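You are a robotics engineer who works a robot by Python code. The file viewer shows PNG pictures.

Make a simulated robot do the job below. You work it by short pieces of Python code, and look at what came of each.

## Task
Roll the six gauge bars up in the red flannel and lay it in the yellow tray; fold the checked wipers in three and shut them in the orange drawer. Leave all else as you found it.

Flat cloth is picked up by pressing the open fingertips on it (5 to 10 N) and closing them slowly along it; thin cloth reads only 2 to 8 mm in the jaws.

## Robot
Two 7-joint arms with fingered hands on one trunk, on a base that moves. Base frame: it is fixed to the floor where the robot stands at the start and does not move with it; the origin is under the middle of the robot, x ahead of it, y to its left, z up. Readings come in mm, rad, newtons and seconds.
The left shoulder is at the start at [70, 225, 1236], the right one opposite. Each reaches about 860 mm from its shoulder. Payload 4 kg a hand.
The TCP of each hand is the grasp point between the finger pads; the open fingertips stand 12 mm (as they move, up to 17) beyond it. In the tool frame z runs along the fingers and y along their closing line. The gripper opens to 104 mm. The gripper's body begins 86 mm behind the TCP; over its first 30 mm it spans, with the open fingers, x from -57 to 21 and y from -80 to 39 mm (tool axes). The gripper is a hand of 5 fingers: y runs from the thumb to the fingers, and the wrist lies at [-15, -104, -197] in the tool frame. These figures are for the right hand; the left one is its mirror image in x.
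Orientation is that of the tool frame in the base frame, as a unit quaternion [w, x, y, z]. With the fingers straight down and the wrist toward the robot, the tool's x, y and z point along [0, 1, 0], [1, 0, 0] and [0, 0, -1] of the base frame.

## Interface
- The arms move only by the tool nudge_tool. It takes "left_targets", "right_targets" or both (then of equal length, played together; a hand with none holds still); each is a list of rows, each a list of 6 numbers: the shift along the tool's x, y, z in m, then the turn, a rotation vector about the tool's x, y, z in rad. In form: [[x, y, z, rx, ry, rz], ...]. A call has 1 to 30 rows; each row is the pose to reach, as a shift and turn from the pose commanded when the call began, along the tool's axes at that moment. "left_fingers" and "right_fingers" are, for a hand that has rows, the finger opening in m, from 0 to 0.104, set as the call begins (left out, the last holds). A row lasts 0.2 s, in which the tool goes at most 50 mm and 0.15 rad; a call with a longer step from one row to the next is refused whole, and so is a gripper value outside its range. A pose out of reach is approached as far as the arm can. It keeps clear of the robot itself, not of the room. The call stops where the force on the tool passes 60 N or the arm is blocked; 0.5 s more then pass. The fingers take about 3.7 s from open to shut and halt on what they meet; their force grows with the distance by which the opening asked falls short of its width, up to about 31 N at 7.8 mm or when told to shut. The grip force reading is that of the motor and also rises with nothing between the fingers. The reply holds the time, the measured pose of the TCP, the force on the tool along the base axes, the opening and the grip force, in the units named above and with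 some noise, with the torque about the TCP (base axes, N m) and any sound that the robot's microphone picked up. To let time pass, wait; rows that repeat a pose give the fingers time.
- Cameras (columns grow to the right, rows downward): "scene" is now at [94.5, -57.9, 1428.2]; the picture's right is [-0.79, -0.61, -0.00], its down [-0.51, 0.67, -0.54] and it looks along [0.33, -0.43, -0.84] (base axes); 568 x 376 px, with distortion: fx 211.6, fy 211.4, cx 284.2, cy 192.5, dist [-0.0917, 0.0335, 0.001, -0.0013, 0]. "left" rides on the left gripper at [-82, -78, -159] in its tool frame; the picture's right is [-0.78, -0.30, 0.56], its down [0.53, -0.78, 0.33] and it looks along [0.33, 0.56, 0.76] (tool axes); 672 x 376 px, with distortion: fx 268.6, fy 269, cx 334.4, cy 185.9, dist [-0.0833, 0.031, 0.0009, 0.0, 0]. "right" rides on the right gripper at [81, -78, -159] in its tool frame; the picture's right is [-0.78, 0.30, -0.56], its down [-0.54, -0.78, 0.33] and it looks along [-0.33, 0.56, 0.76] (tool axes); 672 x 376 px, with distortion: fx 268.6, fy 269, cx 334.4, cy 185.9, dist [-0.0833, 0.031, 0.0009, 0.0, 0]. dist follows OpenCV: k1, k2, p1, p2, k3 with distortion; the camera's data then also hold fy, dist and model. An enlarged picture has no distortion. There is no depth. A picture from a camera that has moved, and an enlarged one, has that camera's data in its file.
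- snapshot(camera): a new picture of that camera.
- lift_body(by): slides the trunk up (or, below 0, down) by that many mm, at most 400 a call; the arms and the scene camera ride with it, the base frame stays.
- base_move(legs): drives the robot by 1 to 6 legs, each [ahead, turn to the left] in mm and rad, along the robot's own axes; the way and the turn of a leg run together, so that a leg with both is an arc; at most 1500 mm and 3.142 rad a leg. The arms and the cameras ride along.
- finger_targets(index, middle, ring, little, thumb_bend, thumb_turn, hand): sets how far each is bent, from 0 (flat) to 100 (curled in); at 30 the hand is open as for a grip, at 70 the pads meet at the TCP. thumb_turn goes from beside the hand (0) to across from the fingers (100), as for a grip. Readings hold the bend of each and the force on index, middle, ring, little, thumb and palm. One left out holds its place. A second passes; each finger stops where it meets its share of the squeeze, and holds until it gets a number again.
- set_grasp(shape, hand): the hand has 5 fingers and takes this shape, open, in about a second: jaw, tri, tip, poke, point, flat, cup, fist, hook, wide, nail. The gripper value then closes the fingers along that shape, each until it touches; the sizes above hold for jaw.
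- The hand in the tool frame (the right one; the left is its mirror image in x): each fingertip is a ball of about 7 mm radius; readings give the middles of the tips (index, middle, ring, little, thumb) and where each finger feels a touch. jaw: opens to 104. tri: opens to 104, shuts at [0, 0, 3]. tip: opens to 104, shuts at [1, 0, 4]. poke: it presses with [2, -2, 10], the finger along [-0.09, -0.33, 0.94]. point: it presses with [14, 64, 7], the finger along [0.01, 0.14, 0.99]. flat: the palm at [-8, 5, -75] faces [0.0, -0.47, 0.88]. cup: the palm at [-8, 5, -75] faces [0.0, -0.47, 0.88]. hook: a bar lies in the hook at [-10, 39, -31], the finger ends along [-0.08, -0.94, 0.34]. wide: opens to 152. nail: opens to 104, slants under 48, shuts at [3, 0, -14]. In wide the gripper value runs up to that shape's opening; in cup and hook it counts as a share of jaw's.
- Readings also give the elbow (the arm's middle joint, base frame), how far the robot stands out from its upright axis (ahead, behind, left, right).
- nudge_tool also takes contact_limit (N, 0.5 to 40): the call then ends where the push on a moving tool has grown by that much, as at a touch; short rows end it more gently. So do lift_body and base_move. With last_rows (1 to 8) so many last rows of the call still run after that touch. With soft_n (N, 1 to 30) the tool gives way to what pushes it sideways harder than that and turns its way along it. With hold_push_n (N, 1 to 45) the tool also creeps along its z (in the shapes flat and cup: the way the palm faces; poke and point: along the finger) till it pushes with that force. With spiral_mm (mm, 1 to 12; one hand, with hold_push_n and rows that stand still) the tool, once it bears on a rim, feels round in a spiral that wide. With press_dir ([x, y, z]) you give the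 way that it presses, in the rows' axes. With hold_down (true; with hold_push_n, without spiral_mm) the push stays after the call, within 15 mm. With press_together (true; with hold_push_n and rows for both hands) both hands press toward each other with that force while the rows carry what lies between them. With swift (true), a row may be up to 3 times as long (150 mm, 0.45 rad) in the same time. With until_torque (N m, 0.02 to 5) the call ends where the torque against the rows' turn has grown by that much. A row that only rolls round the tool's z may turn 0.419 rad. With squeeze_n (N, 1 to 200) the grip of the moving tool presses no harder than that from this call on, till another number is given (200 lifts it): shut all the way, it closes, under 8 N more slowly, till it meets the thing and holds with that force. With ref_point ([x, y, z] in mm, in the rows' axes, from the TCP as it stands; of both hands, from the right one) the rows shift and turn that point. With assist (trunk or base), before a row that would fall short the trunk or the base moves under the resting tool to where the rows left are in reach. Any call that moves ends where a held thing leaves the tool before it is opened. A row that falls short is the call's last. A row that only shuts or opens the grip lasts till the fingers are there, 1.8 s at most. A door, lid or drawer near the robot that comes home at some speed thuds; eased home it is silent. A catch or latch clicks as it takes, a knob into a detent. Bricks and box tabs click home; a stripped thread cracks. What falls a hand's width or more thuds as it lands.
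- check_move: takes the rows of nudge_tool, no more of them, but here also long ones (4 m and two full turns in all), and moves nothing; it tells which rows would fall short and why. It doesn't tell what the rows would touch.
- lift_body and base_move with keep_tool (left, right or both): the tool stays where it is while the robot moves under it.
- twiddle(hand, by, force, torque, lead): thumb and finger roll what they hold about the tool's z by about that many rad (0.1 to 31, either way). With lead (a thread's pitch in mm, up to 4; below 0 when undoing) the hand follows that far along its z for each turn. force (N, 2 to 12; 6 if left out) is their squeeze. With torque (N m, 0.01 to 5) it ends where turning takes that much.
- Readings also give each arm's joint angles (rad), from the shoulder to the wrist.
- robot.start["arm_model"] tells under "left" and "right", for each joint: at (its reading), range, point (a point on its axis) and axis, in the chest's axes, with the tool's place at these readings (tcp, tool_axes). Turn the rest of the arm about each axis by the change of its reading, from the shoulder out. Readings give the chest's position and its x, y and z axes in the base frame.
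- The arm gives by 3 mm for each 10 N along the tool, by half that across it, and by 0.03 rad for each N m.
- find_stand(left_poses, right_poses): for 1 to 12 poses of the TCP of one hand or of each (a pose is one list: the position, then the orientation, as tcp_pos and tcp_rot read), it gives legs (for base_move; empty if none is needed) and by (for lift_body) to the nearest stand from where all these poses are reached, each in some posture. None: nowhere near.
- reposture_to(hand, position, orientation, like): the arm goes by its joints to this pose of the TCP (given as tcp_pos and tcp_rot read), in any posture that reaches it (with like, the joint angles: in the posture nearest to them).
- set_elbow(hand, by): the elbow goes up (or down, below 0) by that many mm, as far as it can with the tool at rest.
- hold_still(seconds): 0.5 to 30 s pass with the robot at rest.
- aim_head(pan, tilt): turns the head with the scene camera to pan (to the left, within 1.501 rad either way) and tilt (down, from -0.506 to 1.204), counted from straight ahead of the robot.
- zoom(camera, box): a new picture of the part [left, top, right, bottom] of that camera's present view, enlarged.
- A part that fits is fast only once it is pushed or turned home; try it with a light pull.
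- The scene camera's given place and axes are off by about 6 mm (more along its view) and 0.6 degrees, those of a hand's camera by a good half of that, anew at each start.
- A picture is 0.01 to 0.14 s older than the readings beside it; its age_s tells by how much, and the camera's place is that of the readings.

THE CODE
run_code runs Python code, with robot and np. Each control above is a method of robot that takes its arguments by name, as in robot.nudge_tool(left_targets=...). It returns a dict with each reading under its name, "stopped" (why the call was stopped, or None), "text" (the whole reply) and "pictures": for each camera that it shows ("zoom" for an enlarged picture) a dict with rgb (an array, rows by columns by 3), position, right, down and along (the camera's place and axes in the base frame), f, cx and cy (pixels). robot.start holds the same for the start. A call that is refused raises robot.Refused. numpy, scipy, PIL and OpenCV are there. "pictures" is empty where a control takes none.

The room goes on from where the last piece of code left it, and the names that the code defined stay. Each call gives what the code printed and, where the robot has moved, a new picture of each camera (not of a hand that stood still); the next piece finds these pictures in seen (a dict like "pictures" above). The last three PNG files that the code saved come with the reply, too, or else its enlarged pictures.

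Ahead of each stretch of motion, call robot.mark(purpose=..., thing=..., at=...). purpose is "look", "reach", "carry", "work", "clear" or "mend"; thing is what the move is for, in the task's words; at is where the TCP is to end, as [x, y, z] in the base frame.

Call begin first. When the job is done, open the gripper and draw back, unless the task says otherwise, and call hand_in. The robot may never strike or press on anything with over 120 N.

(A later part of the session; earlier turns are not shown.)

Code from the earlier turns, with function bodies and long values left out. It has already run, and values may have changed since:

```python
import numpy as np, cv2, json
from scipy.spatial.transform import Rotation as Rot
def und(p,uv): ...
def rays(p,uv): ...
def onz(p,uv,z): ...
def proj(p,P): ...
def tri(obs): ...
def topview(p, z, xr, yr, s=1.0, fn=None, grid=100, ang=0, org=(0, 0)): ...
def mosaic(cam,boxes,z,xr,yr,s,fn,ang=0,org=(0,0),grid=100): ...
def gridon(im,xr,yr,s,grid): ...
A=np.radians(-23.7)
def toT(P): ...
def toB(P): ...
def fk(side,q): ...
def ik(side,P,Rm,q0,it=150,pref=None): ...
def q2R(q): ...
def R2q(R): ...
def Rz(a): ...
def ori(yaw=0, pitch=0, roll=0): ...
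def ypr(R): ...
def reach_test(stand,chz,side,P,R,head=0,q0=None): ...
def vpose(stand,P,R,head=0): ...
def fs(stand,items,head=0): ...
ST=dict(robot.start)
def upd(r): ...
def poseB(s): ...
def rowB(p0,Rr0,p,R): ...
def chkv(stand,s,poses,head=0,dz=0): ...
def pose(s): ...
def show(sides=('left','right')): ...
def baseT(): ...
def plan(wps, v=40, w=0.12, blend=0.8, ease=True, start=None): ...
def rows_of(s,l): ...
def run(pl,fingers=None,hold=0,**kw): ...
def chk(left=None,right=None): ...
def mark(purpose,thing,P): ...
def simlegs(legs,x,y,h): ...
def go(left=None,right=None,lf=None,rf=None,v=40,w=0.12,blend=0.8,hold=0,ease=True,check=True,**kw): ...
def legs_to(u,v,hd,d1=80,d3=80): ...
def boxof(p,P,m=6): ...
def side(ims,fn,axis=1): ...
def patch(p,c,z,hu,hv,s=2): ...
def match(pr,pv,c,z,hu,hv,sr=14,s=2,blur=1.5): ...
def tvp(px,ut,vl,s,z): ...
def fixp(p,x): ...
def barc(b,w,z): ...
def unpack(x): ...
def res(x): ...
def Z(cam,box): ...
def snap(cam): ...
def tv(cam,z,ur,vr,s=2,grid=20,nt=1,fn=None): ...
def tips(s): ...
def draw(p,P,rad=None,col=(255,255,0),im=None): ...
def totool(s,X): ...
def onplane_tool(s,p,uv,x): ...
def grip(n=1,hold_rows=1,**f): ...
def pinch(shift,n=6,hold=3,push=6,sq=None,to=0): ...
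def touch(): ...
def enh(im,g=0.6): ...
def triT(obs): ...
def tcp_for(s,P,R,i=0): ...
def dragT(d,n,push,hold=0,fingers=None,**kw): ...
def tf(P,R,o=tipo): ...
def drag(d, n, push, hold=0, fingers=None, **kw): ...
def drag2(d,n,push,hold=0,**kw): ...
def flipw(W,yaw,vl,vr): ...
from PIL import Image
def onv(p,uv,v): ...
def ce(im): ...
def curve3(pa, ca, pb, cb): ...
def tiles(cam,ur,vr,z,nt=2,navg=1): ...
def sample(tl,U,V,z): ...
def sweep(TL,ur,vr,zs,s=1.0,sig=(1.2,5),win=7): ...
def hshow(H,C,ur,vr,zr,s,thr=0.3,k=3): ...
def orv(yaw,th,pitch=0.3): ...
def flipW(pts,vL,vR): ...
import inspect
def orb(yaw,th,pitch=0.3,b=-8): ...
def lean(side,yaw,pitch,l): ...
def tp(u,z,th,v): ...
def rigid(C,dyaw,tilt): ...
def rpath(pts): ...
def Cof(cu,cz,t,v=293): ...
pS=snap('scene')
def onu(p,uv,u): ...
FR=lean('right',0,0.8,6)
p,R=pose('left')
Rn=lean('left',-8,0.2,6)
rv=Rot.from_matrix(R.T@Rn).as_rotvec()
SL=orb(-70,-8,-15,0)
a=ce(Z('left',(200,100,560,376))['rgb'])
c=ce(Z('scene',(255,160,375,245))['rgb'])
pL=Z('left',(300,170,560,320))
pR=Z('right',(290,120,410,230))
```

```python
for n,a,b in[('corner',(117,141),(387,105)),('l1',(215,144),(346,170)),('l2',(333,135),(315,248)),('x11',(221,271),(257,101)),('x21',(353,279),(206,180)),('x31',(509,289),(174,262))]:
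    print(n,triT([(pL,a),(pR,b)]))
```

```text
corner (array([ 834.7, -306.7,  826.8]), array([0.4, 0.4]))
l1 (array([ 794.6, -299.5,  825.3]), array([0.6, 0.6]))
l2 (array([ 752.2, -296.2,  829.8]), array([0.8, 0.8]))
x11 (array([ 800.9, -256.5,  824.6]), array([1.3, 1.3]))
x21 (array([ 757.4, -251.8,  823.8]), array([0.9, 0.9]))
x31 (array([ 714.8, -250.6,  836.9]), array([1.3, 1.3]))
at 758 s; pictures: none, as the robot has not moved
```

```python
def tipTCP(side,R,tip,which,op):
    y=(op/2+7.5)*(1 if which=='index' else -1)
    return np.array(tip,float)-R@np.array([0,y,3.6])
SL=orb(-90,10,-17,5)
RA=lean('right',0,20,28)
P1=tipTCP('left',SL,[738,-325,850],'index',52);P2=tipTCP('left',SL,[736,-320,829.5],'index',52)
r=go([(P1+[30,0,10],SL),(P1,SL),(P2,SL)],[([650,-268,917],lean('right',0,14,20)),([648,-268,917],RA),([648,-268,917],RA)],lf=52,v=[20,16,8],w=0.12,blend=0.5)
show(['left','right']);print(tips('left').round(1)[[0,4]])
pL=Z('left',(270,150,530,320));pS=Z('scene',(270,170,360,235))
side([ce(pL['rgb']),ce(np.array(Image.fromarray(pS['rgb']).resize((570,378))))],'/tmp/a.png',1)
```

```text
Traceback (most recent call last):
  File "code266", line 7, in <module>
    r=go([(P1+[30,0,10],SL),(P1,SL),(P2,SL)],[([650,-268,917],lean('right',0,14,20)),([648,-268,917],RA),([648,-268,917],RA)],lf=52,v=[20,16,8],w=0.12,blend=0.5)
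  File "code13", line 11, in go
    if 'fall short' in t: raise RuntimeError('NOT MOVED: '+t)
                          ^^^^^^^^^^^^^^^^^^^^^^^^^^^^^^^^^^^
RuntimeError: NOT MOVED: left hand would fall short: row 19, 20, 21, 22, 23, 24, 25, 26, 27, 28, 29, 30 (row 19: the arm is stretched; short by 4.0 mm and 0.122 rad; no clear posture reaches the last pose from here; it does with the base 200.0 mm ahead and 0.0 to the left and the trunk moved by -300.0; with assist the robot looks for a place from which the rows are in reach)
right hand would fall short: row 23, 24, 25, 26, 27, 28, 29, 30 (row 23: joint 5, 6 at its end (1 is at the shoulder); short by 2.0 mm and 0.14 rad; the last pose is in reach with the trunk moved by -50.0 mm; with assist the robot looks for a place from which the rows are in reach)
left fingertips at the last pose, as now bent (base frame): [[608.0, -690.0, 880.0], [637.0, -648.0, 848.0], [638.0, -630.0, 850.0], [637.0, -618.0, 852.0], [663.0, -683.0, 884.0]]
right fingertips at the last pose, as now bent (base frame): [[498.0, -510.0, 912.0], [478.0, -509.0, 851.0], [461.0, -512.0, 848.0], [448.0, -514.0, 844.0], [493.0, -523.0, 910.0]]
at 758 s; pictures: scene
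```

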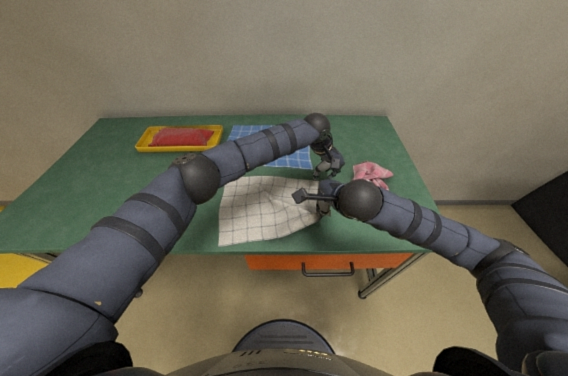

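```python
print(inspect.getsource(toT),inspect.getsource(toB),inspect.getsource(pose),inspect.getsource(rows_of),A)
RA=Rz(A)
show(['left','right'])
import builtins
used=set()
for f in list(globals().values()):
    if inspect.isfunction(f) and f.__globals__ is globals():
        def names(c):
            s=set(c.co_names)
            for k in c.co_consts:
                if inspect.iscode(k): s|=names(k)
            return s
        used|=names(f.__code__)
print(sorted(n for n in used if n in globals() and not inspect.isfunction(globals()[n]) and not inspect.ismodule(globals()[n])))
```

```text
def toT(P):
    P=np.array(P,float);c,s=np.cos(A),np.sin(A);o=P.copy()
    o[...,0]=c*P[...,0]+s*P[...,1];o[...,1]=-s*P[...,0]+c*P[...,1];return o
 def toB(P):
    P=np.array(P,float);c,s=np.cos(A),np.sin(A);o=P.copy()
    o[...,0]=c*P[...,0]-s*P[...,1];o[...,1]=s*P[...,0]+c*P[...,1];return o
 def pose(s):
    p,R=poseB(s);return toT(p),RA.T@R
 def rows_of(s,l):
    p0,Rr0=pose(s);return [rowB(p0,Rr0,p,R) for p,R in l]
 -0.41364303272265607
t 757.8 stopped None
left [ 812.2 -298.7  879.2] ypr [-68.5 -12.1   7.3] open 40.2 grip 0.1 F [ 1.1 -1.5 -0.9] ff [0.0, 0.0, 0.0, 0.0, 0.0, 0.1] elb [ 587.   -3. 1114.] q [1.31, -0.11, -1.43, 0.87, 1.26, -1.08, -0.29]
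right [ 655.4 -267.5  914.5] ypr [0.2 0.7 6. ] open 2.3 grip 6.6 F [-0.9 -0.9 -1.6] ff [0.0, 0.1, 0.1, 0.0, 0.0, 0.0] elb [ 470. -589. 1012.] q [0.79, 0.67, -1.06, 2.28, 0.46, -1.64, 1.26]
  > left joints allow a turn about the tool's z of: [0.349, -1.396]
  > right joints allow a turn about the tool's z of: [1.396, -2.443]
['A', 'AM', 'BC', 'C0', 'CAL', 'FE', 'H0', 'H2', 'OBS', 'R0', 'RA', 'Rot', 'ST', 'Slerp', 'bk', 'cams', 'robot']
at 758 s; pictures: none, as the robot has not moved
```

```python
show(['left','right'])
```

```text
t 757.8 stopped None
left [ 812.2 -298.7  879.2] ypr [-68.5 -12.1   7.3] open 40.2 grip 0.1 F [ 1.1 -1.5 -0.9] ff [0.0, 0.0, 0.0, 0.0, 0.0, 0.1] elb [ 587.   -3. 1114.] q [1.31, -0.11, -1.43, 0.87, 1.26, -1.08, -0.29]
right [ 655.4 -267.5  914.5] ypr [0.2 0.7 6. ] open 2.3 grip 6.6 F [-0.9 -0.9 -1.6] ff [0.0, 0.1, 0.1, 0.0, 0.0, 0.0] elb [ 470. -589. 1012.] q [0.79, 0.67, -1.06, 2.28, 0.46, -1.64, 1.26]
  > left joints allow a turn about the tool's z of: [0.349, -1.396]
  > right joints allow a turn about the tool's z of: [1.396, -2.443]
at 758 s; pictures: none, as the robot has not moved
```

```python
ps=snap('scene');pl_=snap('left');pr_=snap('right')
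Image.fromarray(ps['rgb']).resize((1136,752),Image.LANCZOS).save('a.png')
Image.fromarray(pl_['rgb']).resize((1344,752),Image.LANCZOS).save('b.png')
Image.fromarray(pr_['rgb']).resize((1344,752),Image.LANCZOS).save('c.png')
```

```text
at 758 s; pictures: a.png, b.png, c.png
```

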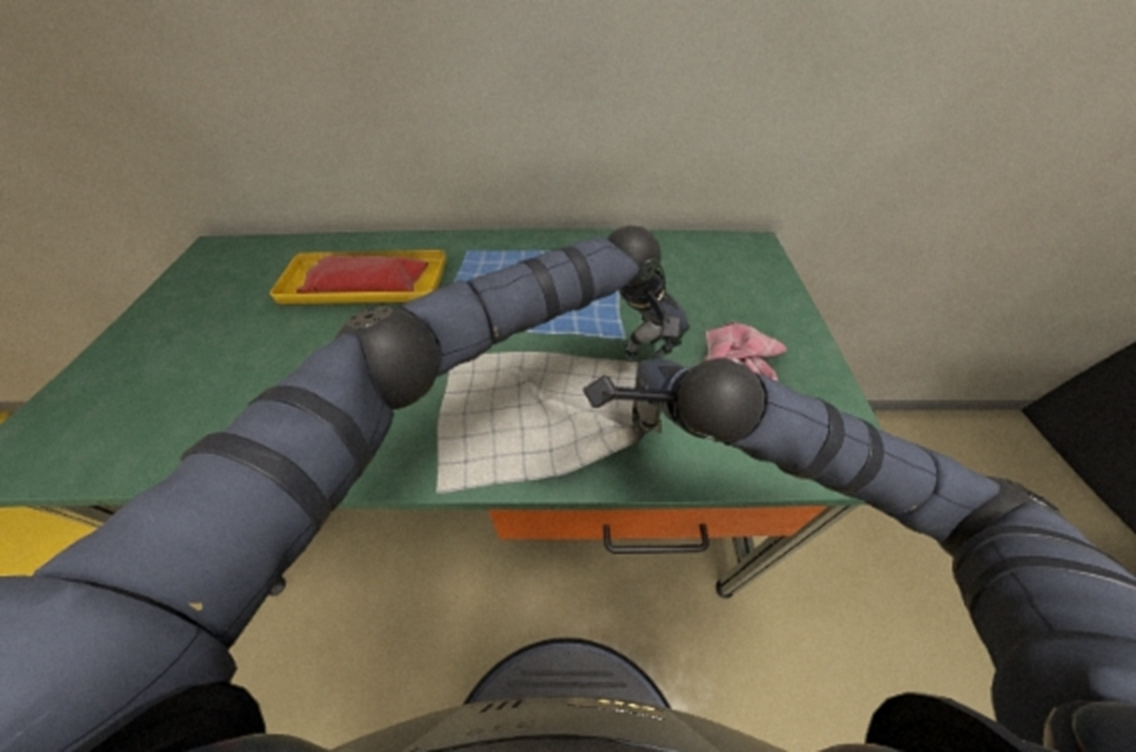

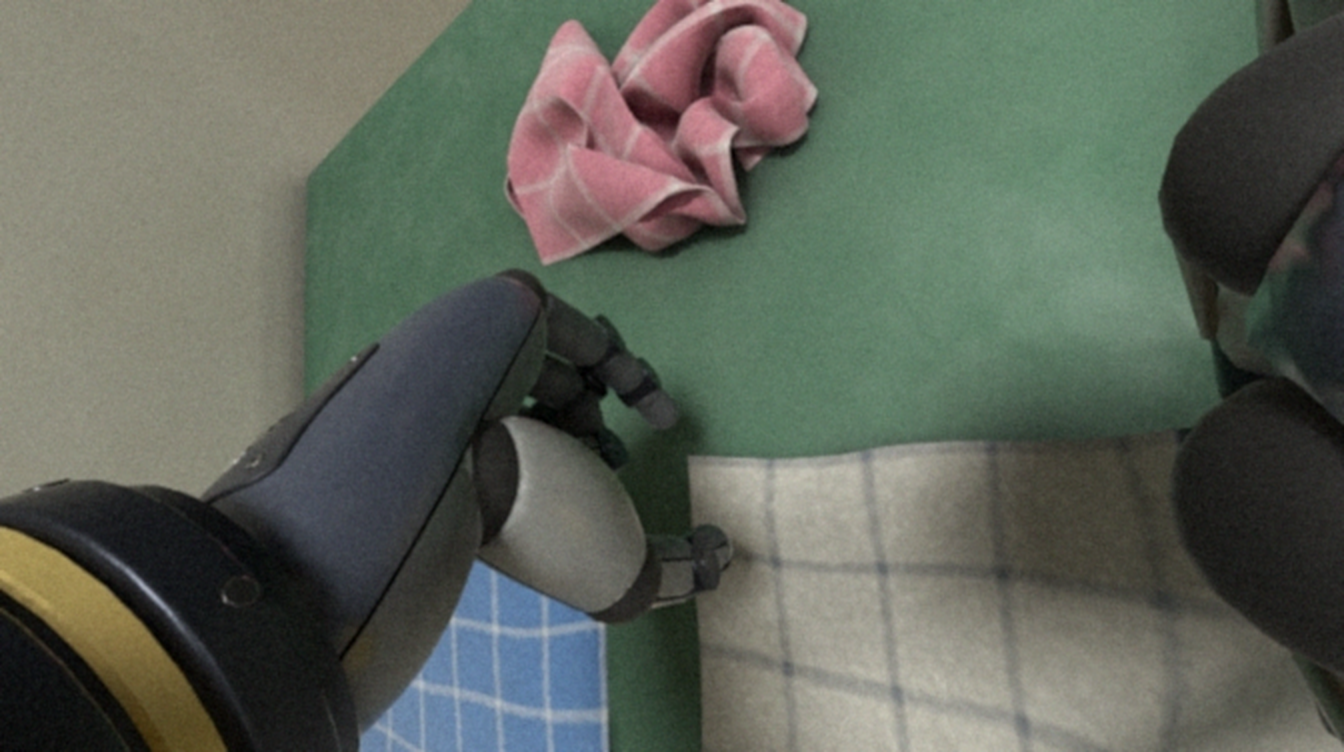

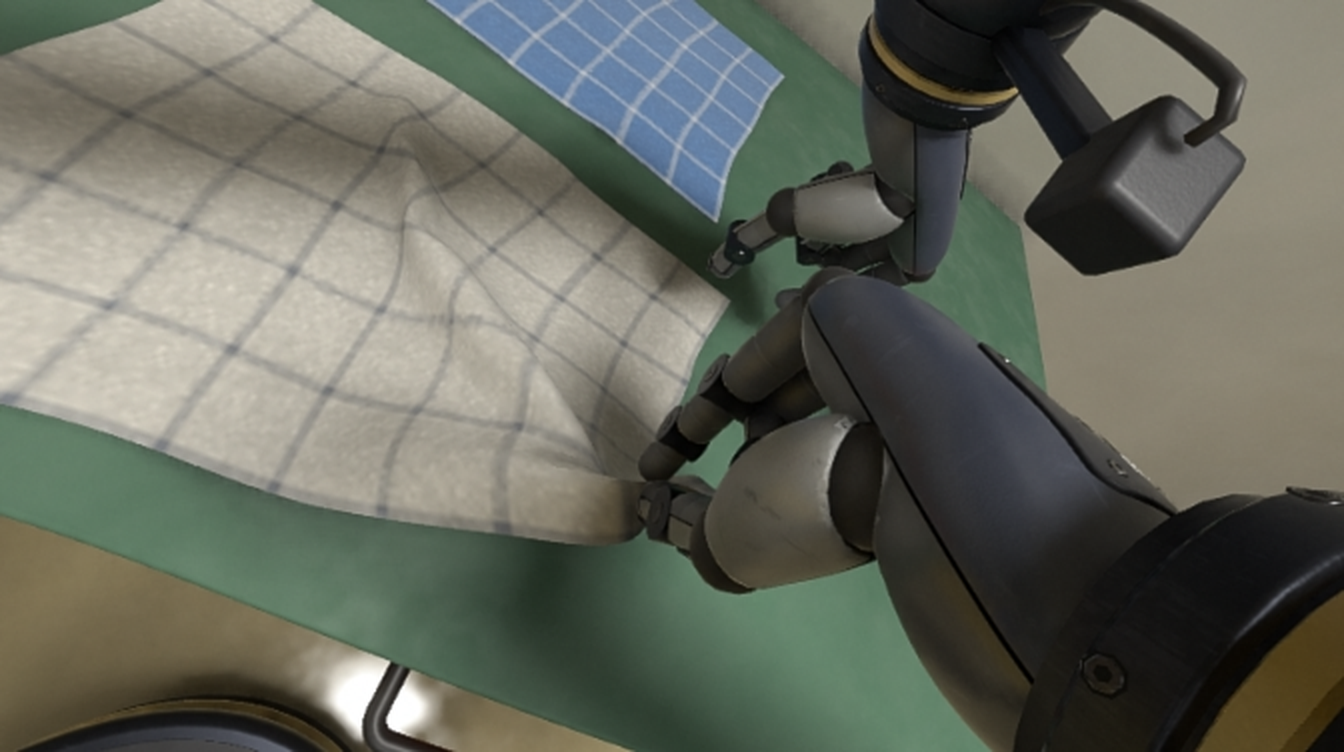

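```python
SL=orb(-90,10,-17,5)
Rr1=lean('right',0,20,28)
P1=tipTCP('left',SL,(748,-326,850),'index',52);P2=tipTCP('left',SL,(736,-320,829.5),'index',52)
print(P1,P2)
mark('reach','white wiper, far corner',P2)
go(left=[(P1+[20,0,10],SL),(P1,SL),(P2,SL)],right=[((650,-268,917),Rr1),((648,-268,917),Rr1),((648,-268,917),Rr1)],lf=52,v=[25,15,8])
show(['left','right']);print(tips('left'))
```

```text
[ 747.59 -294.93  863.04] [ 735.59 -288.93  842.54]
t 760.2 stopped None
left [ 735.3 -288.9  842.8] ypr [-87.9 -16.8 -10.3] open 50.7 grip 0.0 F [ 0.8 -0.2 -0.5] ff [0.0, 0.0, 0.1, 0.0, 0.0, 0.0] elb [ 582.  -10. 1100.] q [1.26, -0.13, -1.48, 0.79, 1.61, -1.25, -0.61]
right [ 648.4 -268.3  916.7] ypr [-0.1 19.7 27.7] open 1.6 grip 6.0 F [-1.   0.2  0.5] ff [0.0, 0.0, 0.0, 0.0, 0.0, 0.0] elb [ 368. -655. 1012.] q [0.43, 0.94, -0.98, 2.39, 0.01, -0.97, 1.52]
  > left joints allow a turn about the tool's z of: [0.175, -1.222]
  > right joints allow a turn about the tool's z of: [1.047, -5.585]
[[ 736.36 -319.47  829.62]
 [ 752.71 -297.27  886.64]
 [ 770.82 -295.92  892.96]
 [ 781.8  -295.33  897.83]
 [ 733.93 -254.93  850.26]]
at 760 s; pictures: scene, right, left
```

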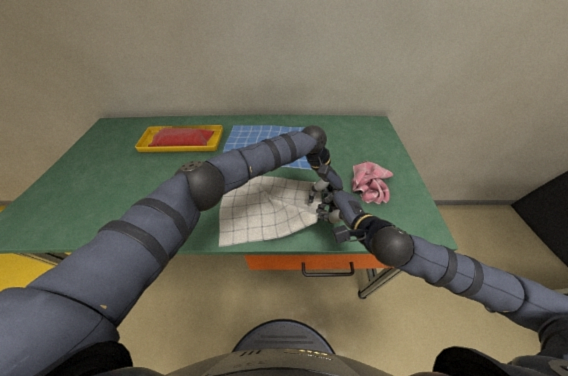

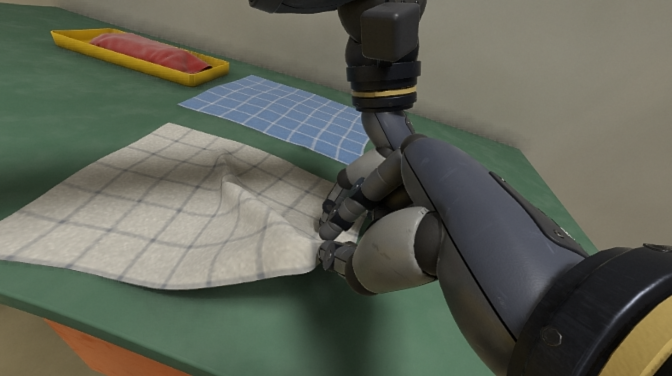

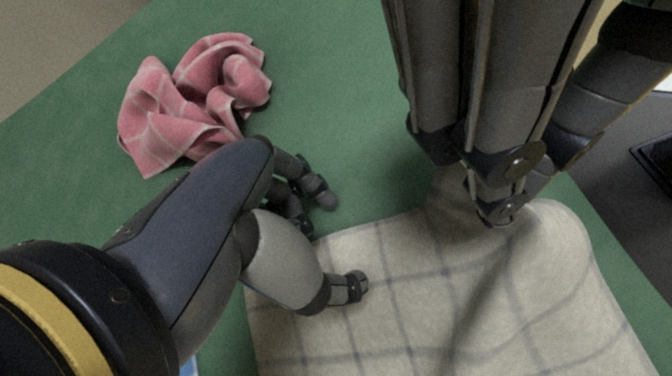

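```python
z1=Z('left',(280,150,480,300));Image.fromarray(z1['rgb']).save('a.png')
im=tv('left',832,(640,860),(-360,-200),4,20,1,'b.png')
```

```text
at 760 s; pictures: a.png, b.png
```

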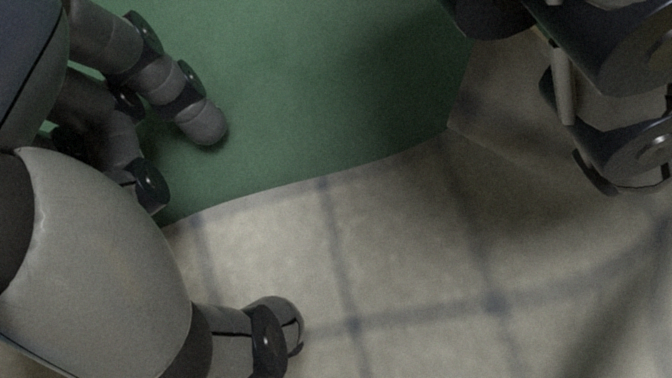

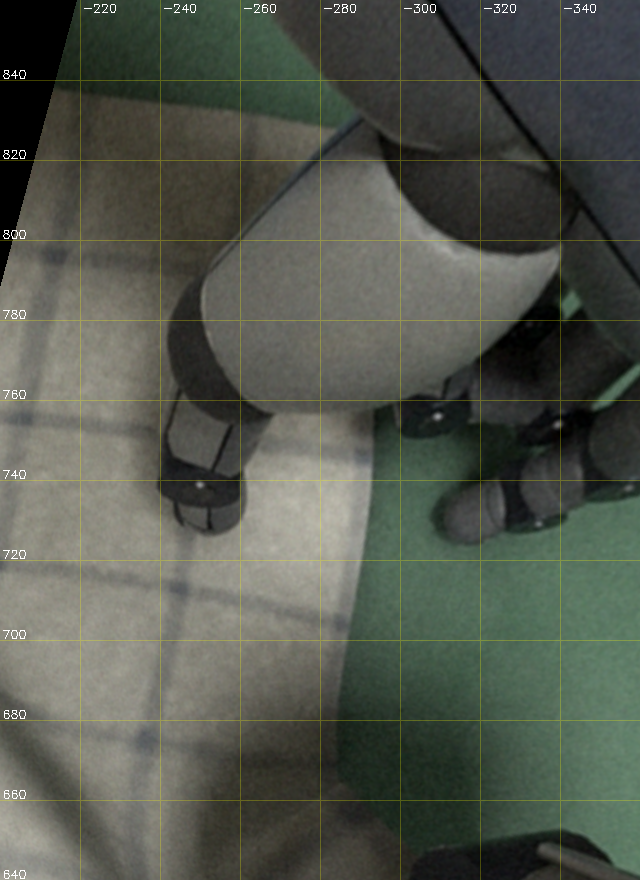

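```python
pn=snap('left')
print(toT(pn['position']),toT(pl_['position']))
for a,b in [((868/2,449/2),(203,215)),((993/2,441/2),(323,178))]:
    print(triT([(pl_,a),(z1,b)]))
print(triT([(pl_,(1003/2,575/2)),(z1,(355,325))]),triT([(pl_,(1165/2,600/2)),(z1,(494,302))]))
z2=Z('scene',(270,150,390,240));Image.fromarray(z2['rgb']).save('a.png')
z3=Z('right',(250,150,400,260));Image.fromarray(z3['rgb']).save('b.png')
```

```text
[ 679.79 -263.79 1031.44] [ 697.59 -292.9  1041.11]
(array([ 763.7, -298.1,  774.2]), array([3., 3.]))
(array([ 711.3, -291.9,  775.5]), array([1.7, 1.7]))
(array([ 718.9, -240.8,  796.4]), array([0.9, 0.9])) (array([ 674.6, -234.6,  815.1]), array([0.1, 0.1]))
at 760 s; pictures: a.png, b.png
```

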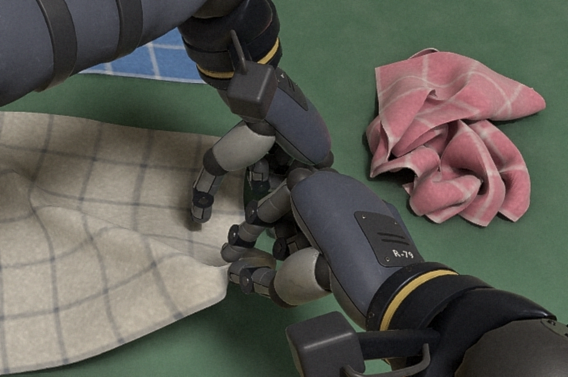

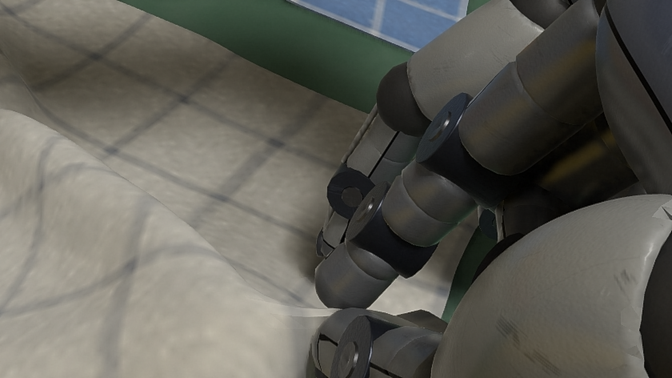

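```python
ims=[tv(c,835,(660,860),(-330,-160),2.6,20,2 if c!='left' else 1) for c in ['left','scene','right']]
side(ims,'a.png')
```

```text
at 760 s; pictures: a.png
```

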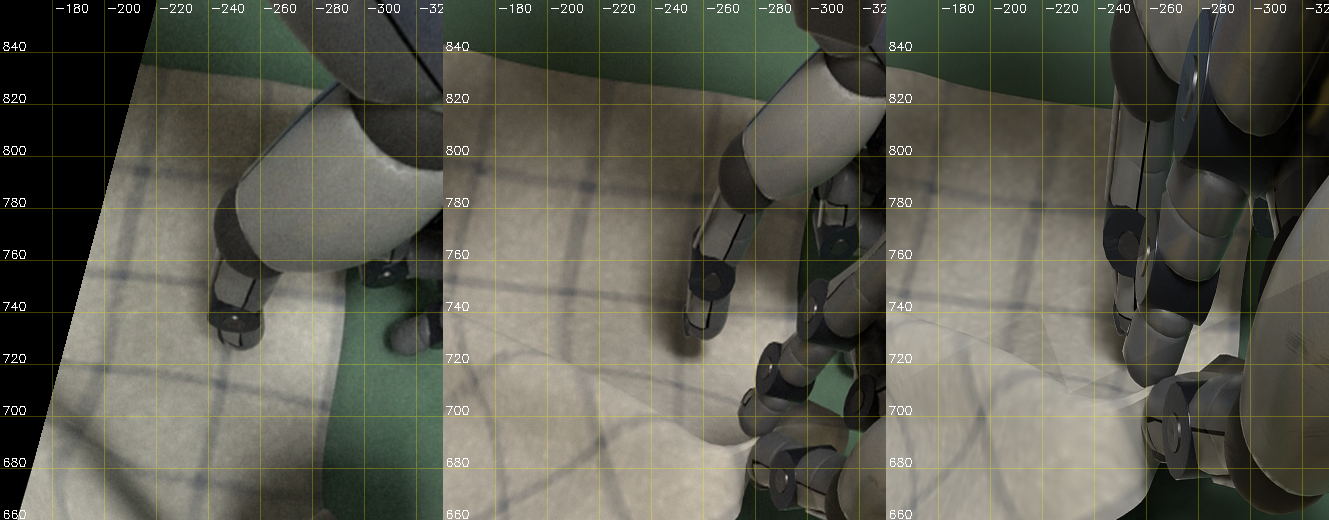

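```python
Pa=tipTCP('left',SL,(716,-312,829.2),'index',52);Pb=tipTCP('left',SL,(714,-284,829.2),'index',52)
go(left=[(Pa,SL),(Pb,SL)],right=[((646,-268,929),Rr1),((646,-268,930),Rr1)],v=[10,7])
show(['left','right']);print(tips('left'))
z1=Z('left',(260,140,460,290));Image.fromarray(z1['rgb']).save('a.png')
z2=Z('scene',(270,150,390,240));Image.fromarray(z2['rgb']).save('b.png')
```

```text
t 762.1 stopped None
left [ 713.7 -253.2  842. ] ypr [-87.9 -16.7 -10.3] open 51.1 grip 0.1 F [ 0.5 -1.7  0.5] ff [0.2, 0.0, 0.1, 0.0, 0.1, 0.0] elb [ 587.   47. 1095.] q [1.26, 0.04, -1.51, 1.07, 1.59, -1.23, -0.5]
right [ 646.  -267.7  930. ] ypr [ 0.1 20.1 28. ] open 1.6 grip 6.5 F [-1.9  0.5 -0.7] ff [0.0, 0.0, 0.0, 0.1, 0.0, 0.0] elb [ 370. -658. 1016.] q [0.44, 0.95, -0.97, 2.42, 0.04, -0.98, 1.51]
  > left joints allow a turn about the tool's z of: [0.524, -1.047]
  > right joints allow a turn about the tool's z of: [1.047, -5.585]
[[ 714.7  -283.8   828.88]
 [ 731.02 -261.49  885.86]
 [ 749.12 -260.12  892.19]
 [ 760.1  -259.52  897.06]
 [ 712.25 -219.22  849.4 ]]
at 762 s; pictures: scene, right, left, a.png, b.png
```

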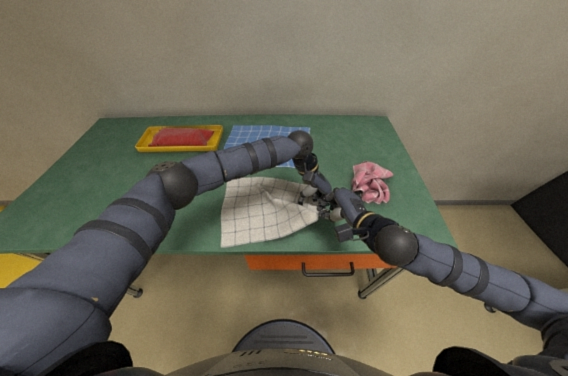

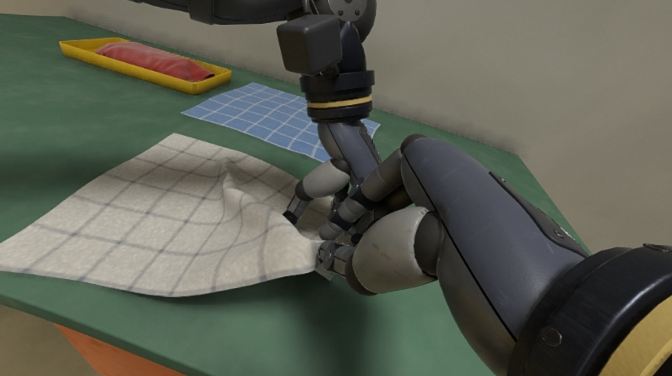

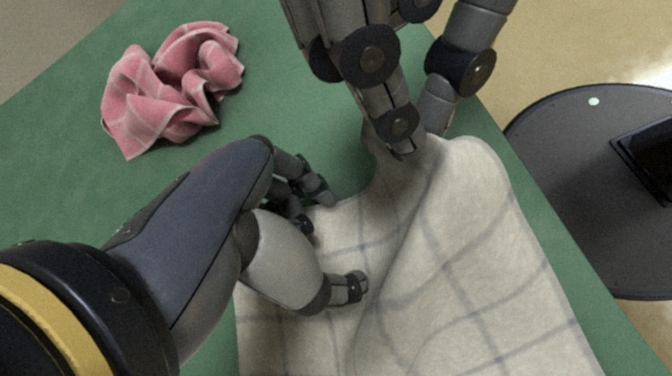

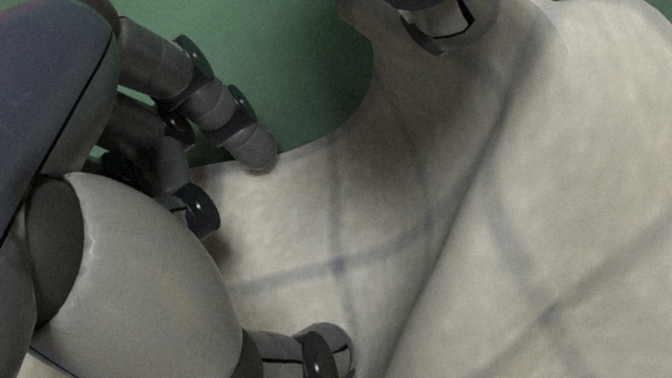

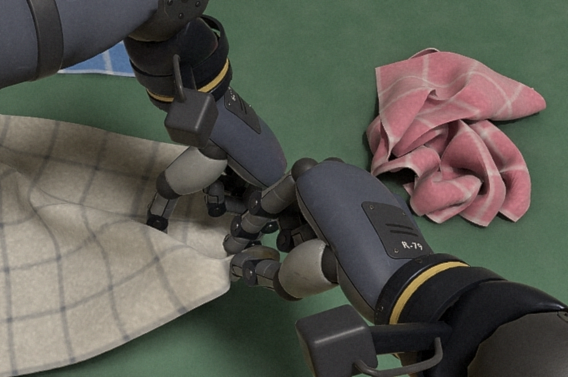

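```python
SL=orb(-90,22,-17,-5)
Pa=tipTCP('left',orb(-90,14,-17,0),(730,-312,840),'index',52);Pb=tipTCP('left',SL,(775,-325,842),'index',52)
Rr2=lean('right',0,22,22)
chk(left=[(Pa,orb(-90,14,-17,0)),(Pb,SL)],right=[((650,-272,945),Rr1),((685,-295,1005),Rr2)])
mark('mend','white wiper, far corner',Pb)
go(left=[(Pa,orb(-90,14,-17,0)),(Pb,SL)],right=[((648,-270,938),Rr1),((685,-295,1005),Rr2)],v=[12,15])
show(['left','right']);print(tips('left'))
z1=Z('left',(240,110,500,300));Image.fromarray(z1['rgb']).save('a.png')
z2=Z('scene',(240,140,390,240));Image.fromarray(z2['rgb']).save('b.png')
```

```text
chk: left hand would fall short: row 2 (row 2: the arm is stretched; short by 39.0 mm and 0.122 rad; no clear posture reaches the last pose from here; it does with the base 200.0 mm ahead and 0.0 to the left and the trunk moved by -150.0; with assist the robot looks for a place from which the rows are in reach)
Traceback (most recent call last):
  File "code275", line 6, in <module>
    go(left=[(Pa,orb(-90,14,-17,0)),(Pb,SL)],right=[((648,-270,938),Rr1),((685,-295,1005),Rr2)],v=[12,15])
    ~~^^^^^^^^^^^^^^^^^^^^^^^^^^^^^^^^^^^^^^^^^^^^^^^^^^^^^^^^^^^^^^^^^^^^^^^^^^^^^^^^^^^^^^^^^^^^^^^^^^^^
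  File "code13", line 11, in go
    if 'fall short' in t: raise RuntimeError('NOT MOVED: '+t)
                          ^^^^^^^^^^^^^^^^^^^^^^^^^^^^^^^^^^^
RuntimeError: NOT MOVED: left hand would fall short: row 6, 7, 8, 9, 10 (row 6: the arm is stretched; short by 8.0 mm and 0.017 rad; no clear posture reaches the last pose from here; it does with the base 200.0 mm ahead and 0.0 to the left and the trunk moved by -150.0; with assist the robot looks for a place from which the rows are in reach)
left fingertips at the last pose, as now bent (base frame): [[580.0, -608.0, 841.0], [616.0, -605.0, 893.0], [633.0, -614.0, 896.0], [643.0, -620.0, 897.0], [617.0, -556.0, 860.0]]
right fingertips at the last pose, as now bent (base frame): [[514.0, -544.0, 1005.0], [477.0, -564.0, 1052.0], [469.0, -580.0, 1051.0], [462.0, -591.0, 1050.0], [501.0, -544.0, 999.0]]
at 762 s; pictures: scene
```

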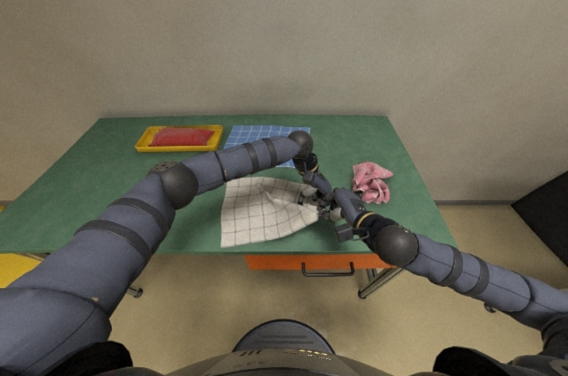

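```python
GL=orb(-90,-6,-1,-4)
Pa=np.array([725,-262,868.]);Pb=np.array([795,-258,862.])
chk(left=[(Pa,orb(-90,6,-12,2)),(Pb,GL),((795,-258,832),GL)])
mark('reach','white wiper, far corner',(795,-258,833))
go(left=[(Pa,orb(-90,6,-12,2)),(Pb,GL)],right=[((646,-270,925),Rr1),((646,-275,905),lean('right',0,14,20))],lf=56,v=[12,18])
show(['left','right']);print(tips('left'))
ims=[tv(c,823,(700,880),(-350,-170),3,20,2 if c!='left' else 1) for c in ['left','scene']]
side(ims,'a.png')
```

```text
chk: every row is in reach
t 764.1 stopped None
left [ 795.2 -257.6  861.7] ypr [-94.   -1.1   6. ] open 55.8 grip 0.0 F [-0.7  0.   0.3] ff [0.0, 0.0, 0.0, 0.0, 0.0, 0.0] elb [ 582.   67. 1084.] q [1.21, 0.11, -1.35, 1.0, 1.6, -1.03, -0.94]
right [ 646.3 -274.9  904.9] ypr [-0.  14.1 20. ] open 1.6 grip 6.2 F [-1.4  0.4  0.6] ff [0.0, 0.1, 0.0, 0.0, 0.0, 0.1] elb [ 390. -642. 1007.] q [0.51, 0.88, -1.01, 2.39, 0.14, -1.18, 1.41]
  > left joints allow a turn about the tool's z of: [0.524, -2.618]
  > right joints allow a turn about the tool's z of: [0.873, -1.047]
[[ 793.66 -292.5   857.59]
 [ 799.28 -254.7   909.33]
 [ 815.17 -253.5   920.08]
 [ 824.51 -252.69  927.62]
 [ 797.35 -221.6   858.95]]
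at 764 s; pictures: scene, right, left, a.png
```

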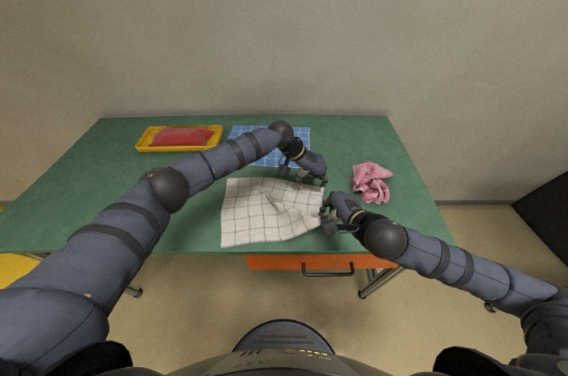

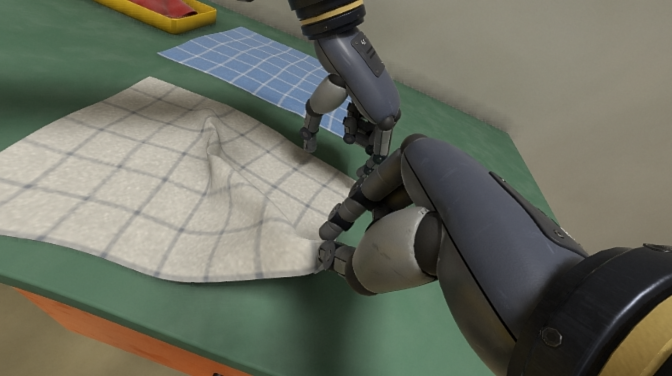

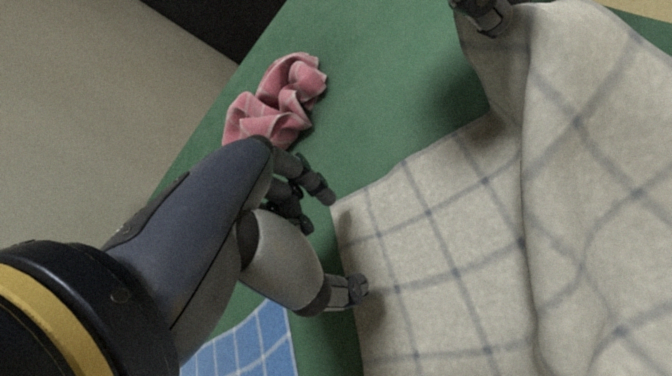

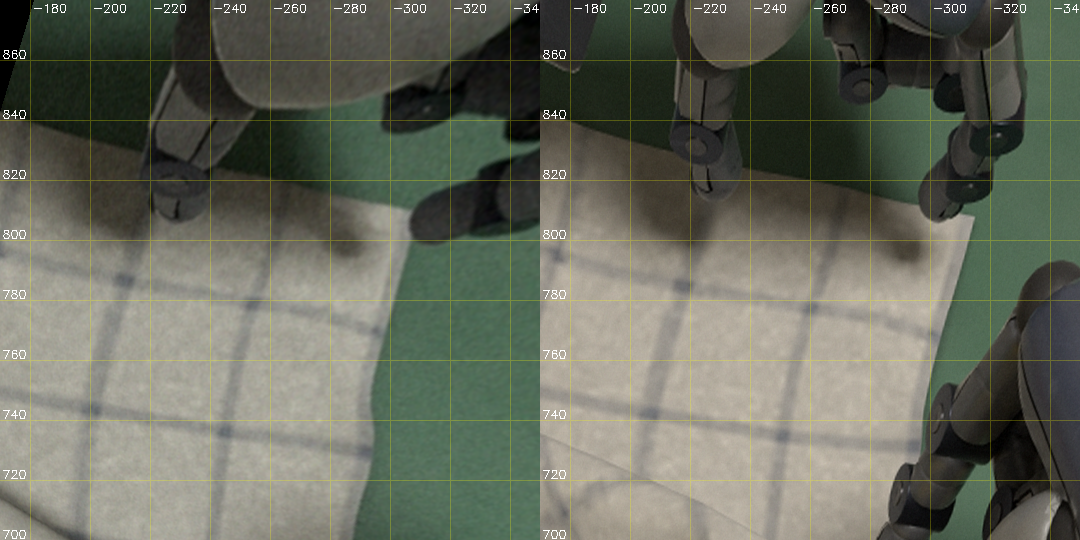

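```python
GL=orb(-90,-6,-0.8,-10)
go(left=[((796,-256,842),GL),((796,-256,833),GL)],v=[12,5])
print(tips('left'))
pinch({'left':0},n=1,hold=3,push=8,to=56);show(['left'])
pinch({'left':0},n=6,hold=6,push=8,sq=7,to=0);show(['left'])
z1=Z('left',(260,140,460,290));Image.fromarray(z1['rgb']).save('a.png')
```

```text
[[ 790.85 -290.48  829.73]
 [ 800.25 -253.08  881.21]
 [ 816.19 -253.4   891.95]
 [ 825.57 -253.47  899.48]
 [ 801.6  -220.3   830.6 ]]
t 766.5 stopped None
left [ 795.9 -257.   832.8] ypr [-99.9  -0.    6.1] open 55.4 grip 0.0 F [-1.1  0.4  6.7] ff [0.0, 0.2, 0.1, 0.0, 0.1, 0.0] elb [ 578.   51. 1073.] q [1.18, 0.06, -1.35, 0.86, 1.68, -1.05, -1.17]
  > left joints allow a turn about the tool's z of: [0.349, -1.745]
t 772.0 stopped None
left [ 796.1 -257.9  832.9] ypr [-99.7  -0.3   6.3] open 5.1 grip 6.6 F [ 1.3 -0.3  8.2] ff [0.0, 0.0, 0.1, 0.0, 0.0, 0.0] elb [ 578.   51. 1073.] q [1.18, 0.06, -1.35, 0.87, 1.67, -1.04, -1.16]
  > left joints allow a turn about the tool's z of: [0.349, -1.745]
at 772 s; pictures: scene, left, a.png
```

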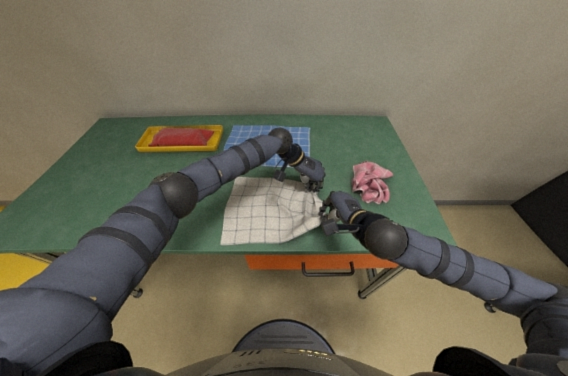

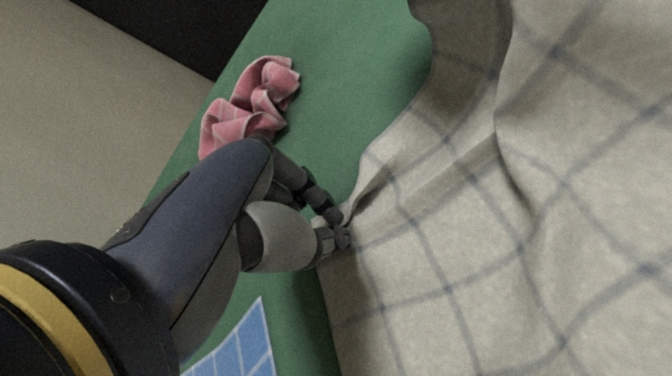

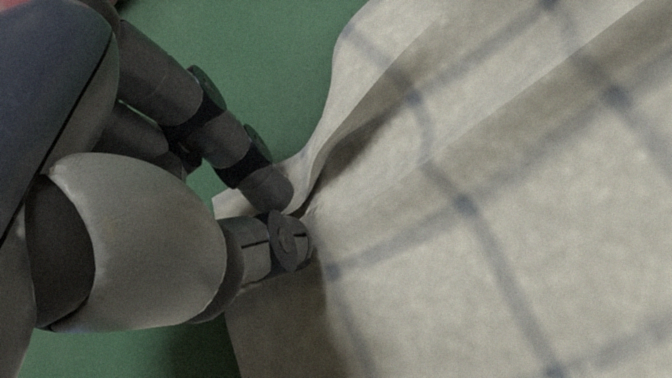

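```python
pinch({'left':0},n=1,hold=2,push=5,sq=14,to=0)
mark('work','white wiper',(800,-257,860))
go(left=[((800,-255,860),orb(-90,-6,-0.8,-5))],v=8);show(['left','right'])
im=tv('scene',823,(540,940),(-420,140),2,40,3,'a.png')
z1=Z('left',(260,140,460,290));Image.fromarray(z1['rgb']).save('b.png')
```

```text
t 774.1 stopped None
left [ 800.7 -252.7  856.4] ypr [-95.1  -1.4   5.9] open 4.3 grip 14.2 F [ 0.7  0.7 -0.1] ff [0.0, 0.1, 0.0, 0.0, 0.1, 0.0] elb [ 583.   64. 1084.] q [1.22, 0.09, -1.36, 0.96, 1.63, -1.04, -1.0]
right [ 646.2 -274.7  905.2] ypr [-0.  14.1 20. ] open 1.6 grip 6.1 F [-1.2  0.1  0.5] ff [0.0, 0.0, 0.0, 0.1, 0.1, 0.0] elb [ 390. -642. 1007.] q [0.51, 0.88, -1.01, 2.39, 0.14, -1.18, 1.41]
  > left joints allow a turn about the tool's z of: [0.524, -2.618]
at 777 s; pictures: scene, left, a.png, b.png
```

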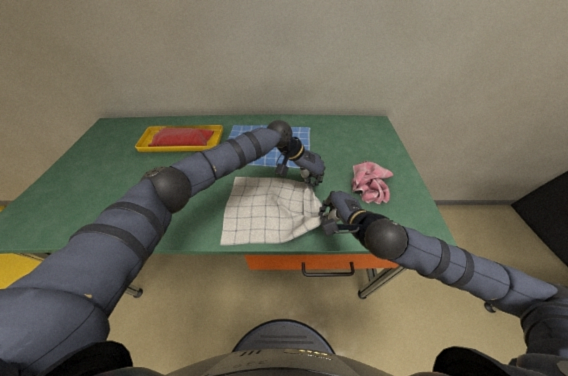

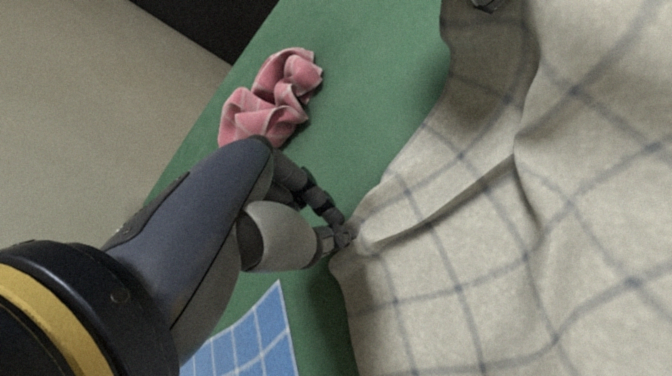

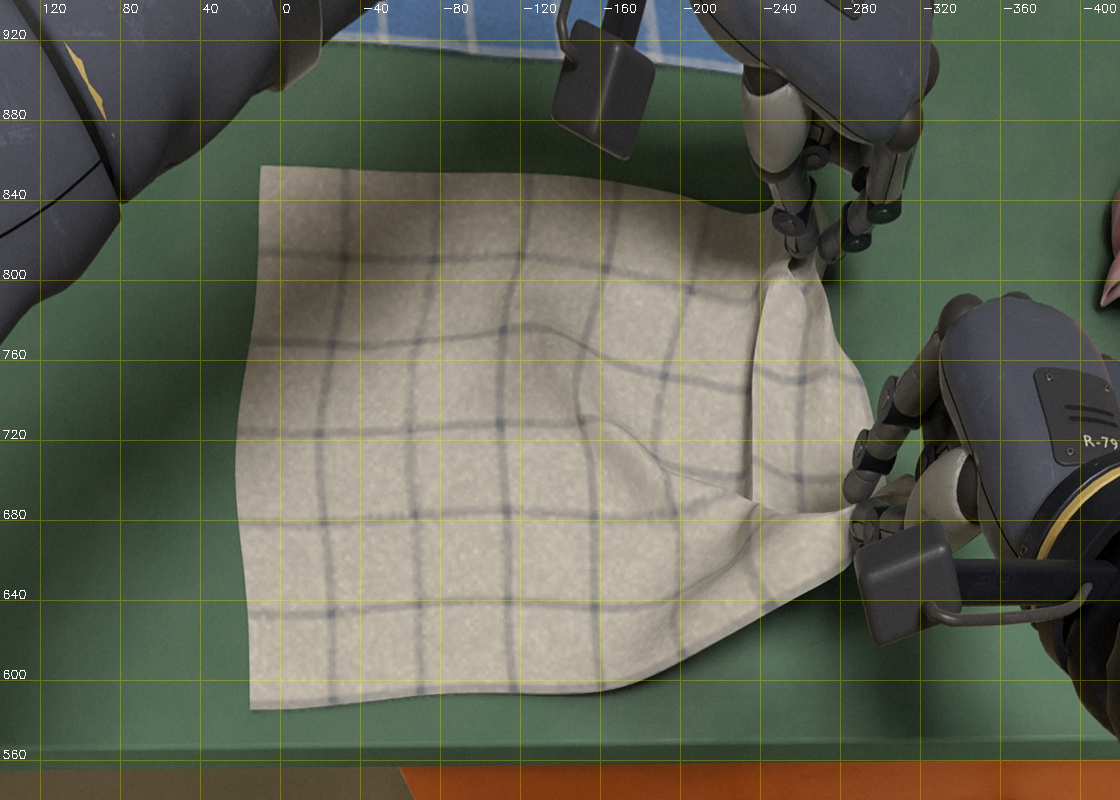

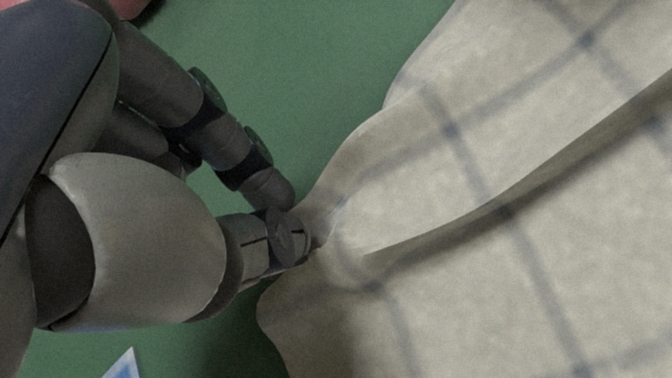

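```python
GL=orb(-90,-8,-0.8,0)
mark('work','white wiper',(630,-325,838))
go(left=[((838,-282,850),GL)],right=[((628,-326,840),lean('right',0,0.8,6))],v=12);show(['left','right'])
im=tv('scene',823,(540,940),(-420,140),2,40,3,'a.png')
```

```text
t 779.4 stopped None
left [ 837.7 -283.1  849.6] ypr [-89.7  -0.7   8. ] open 4.3 grip 14.2 F [-1.9  0.6 -0.2] ff [0.1, 0.0, 0.1, 0.0, 0.0, 0.1] elb [ 583.    9. 1095.] q [1.25, -0.07, -1.38, 0.67, 1.67, -0.96, -1.06]
right [ 628.4 -326.4  840. ] ypr [0.1 1.1 6.3] open 0.8 grip 10.8 F [ 2.7 -0.4  1.6] ff [0.0, 0.0, 0.1, 0.0, 0.0, 0.0] elb [ 395. -647. 1016.] q [0.56, 0.9, -1.09, 2.3, 0.31, -1.34, 1.28]
  > left joints allow a turn about the tool's z of: [0.175, -2.094]
  > right joints allow a turn about the tool's z of: [0.698, -4.363]
at 781 s; pictures: scene, right, left, a.png
```

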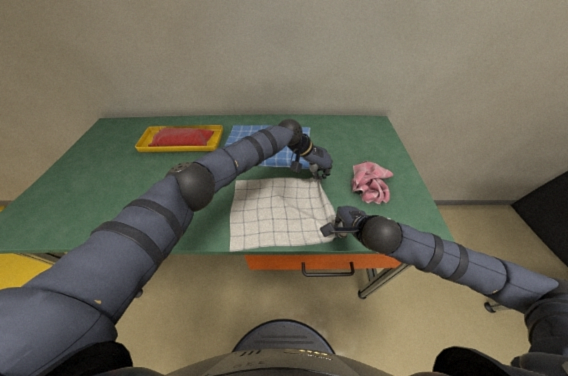

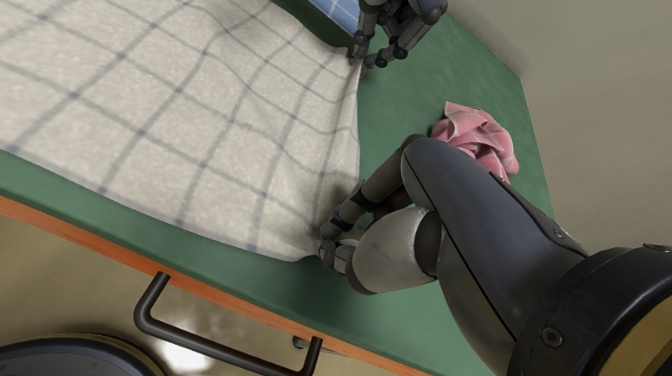

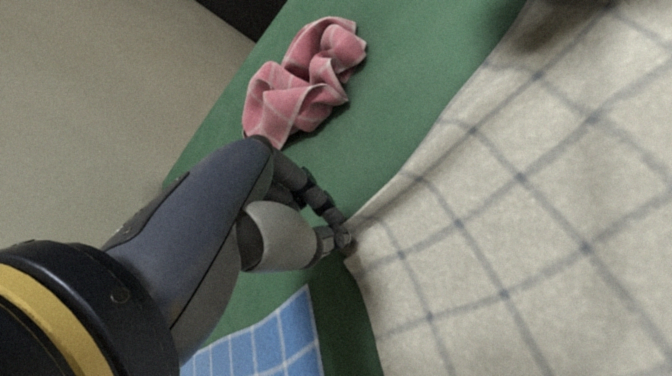

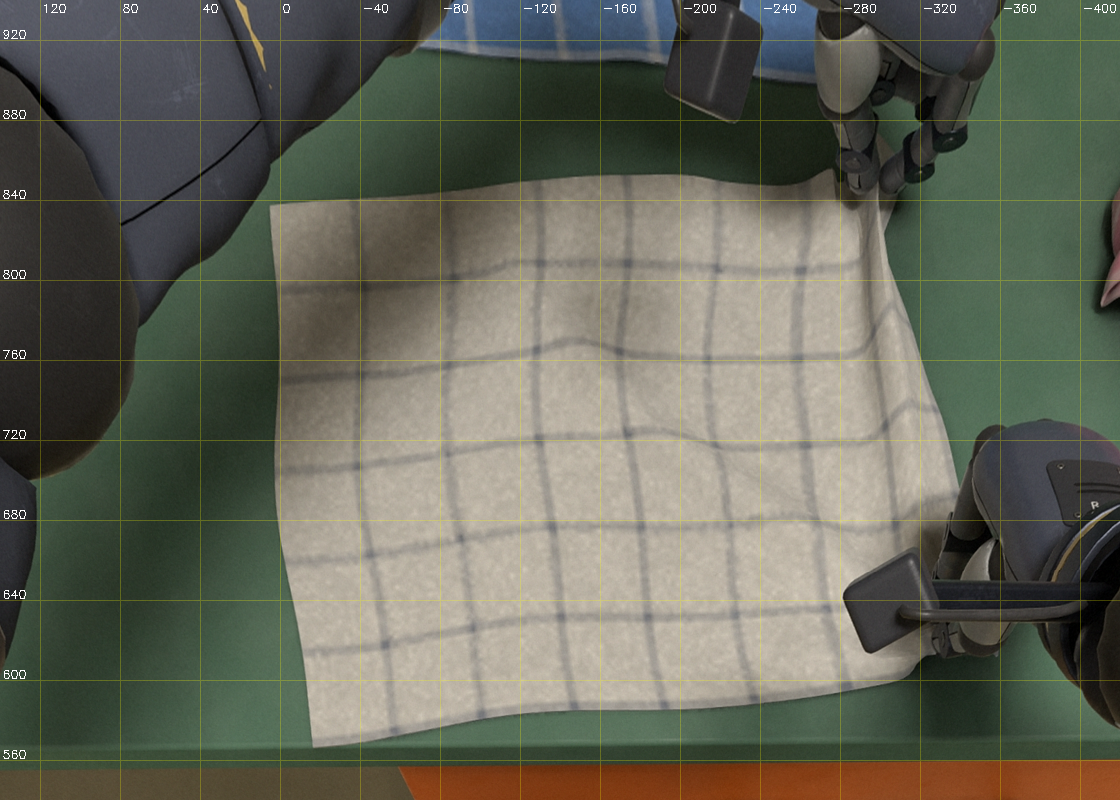

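```python
z1=Z('right',(240,170,420,290));Image.fromarray(z1['rgb']).save('a.png')
z2=Z('scene',(300,195,370,245));Image.fromarray(z2['rgb']).save('b.png')
z3=Z('right',(300,20,420,110));z4=Z('left',(280,180,420,280));side([z3['rgb'],z4['rgb']],'c.png')
```

```text
at 781 s; pictures: a.png, b.png, c.png
```

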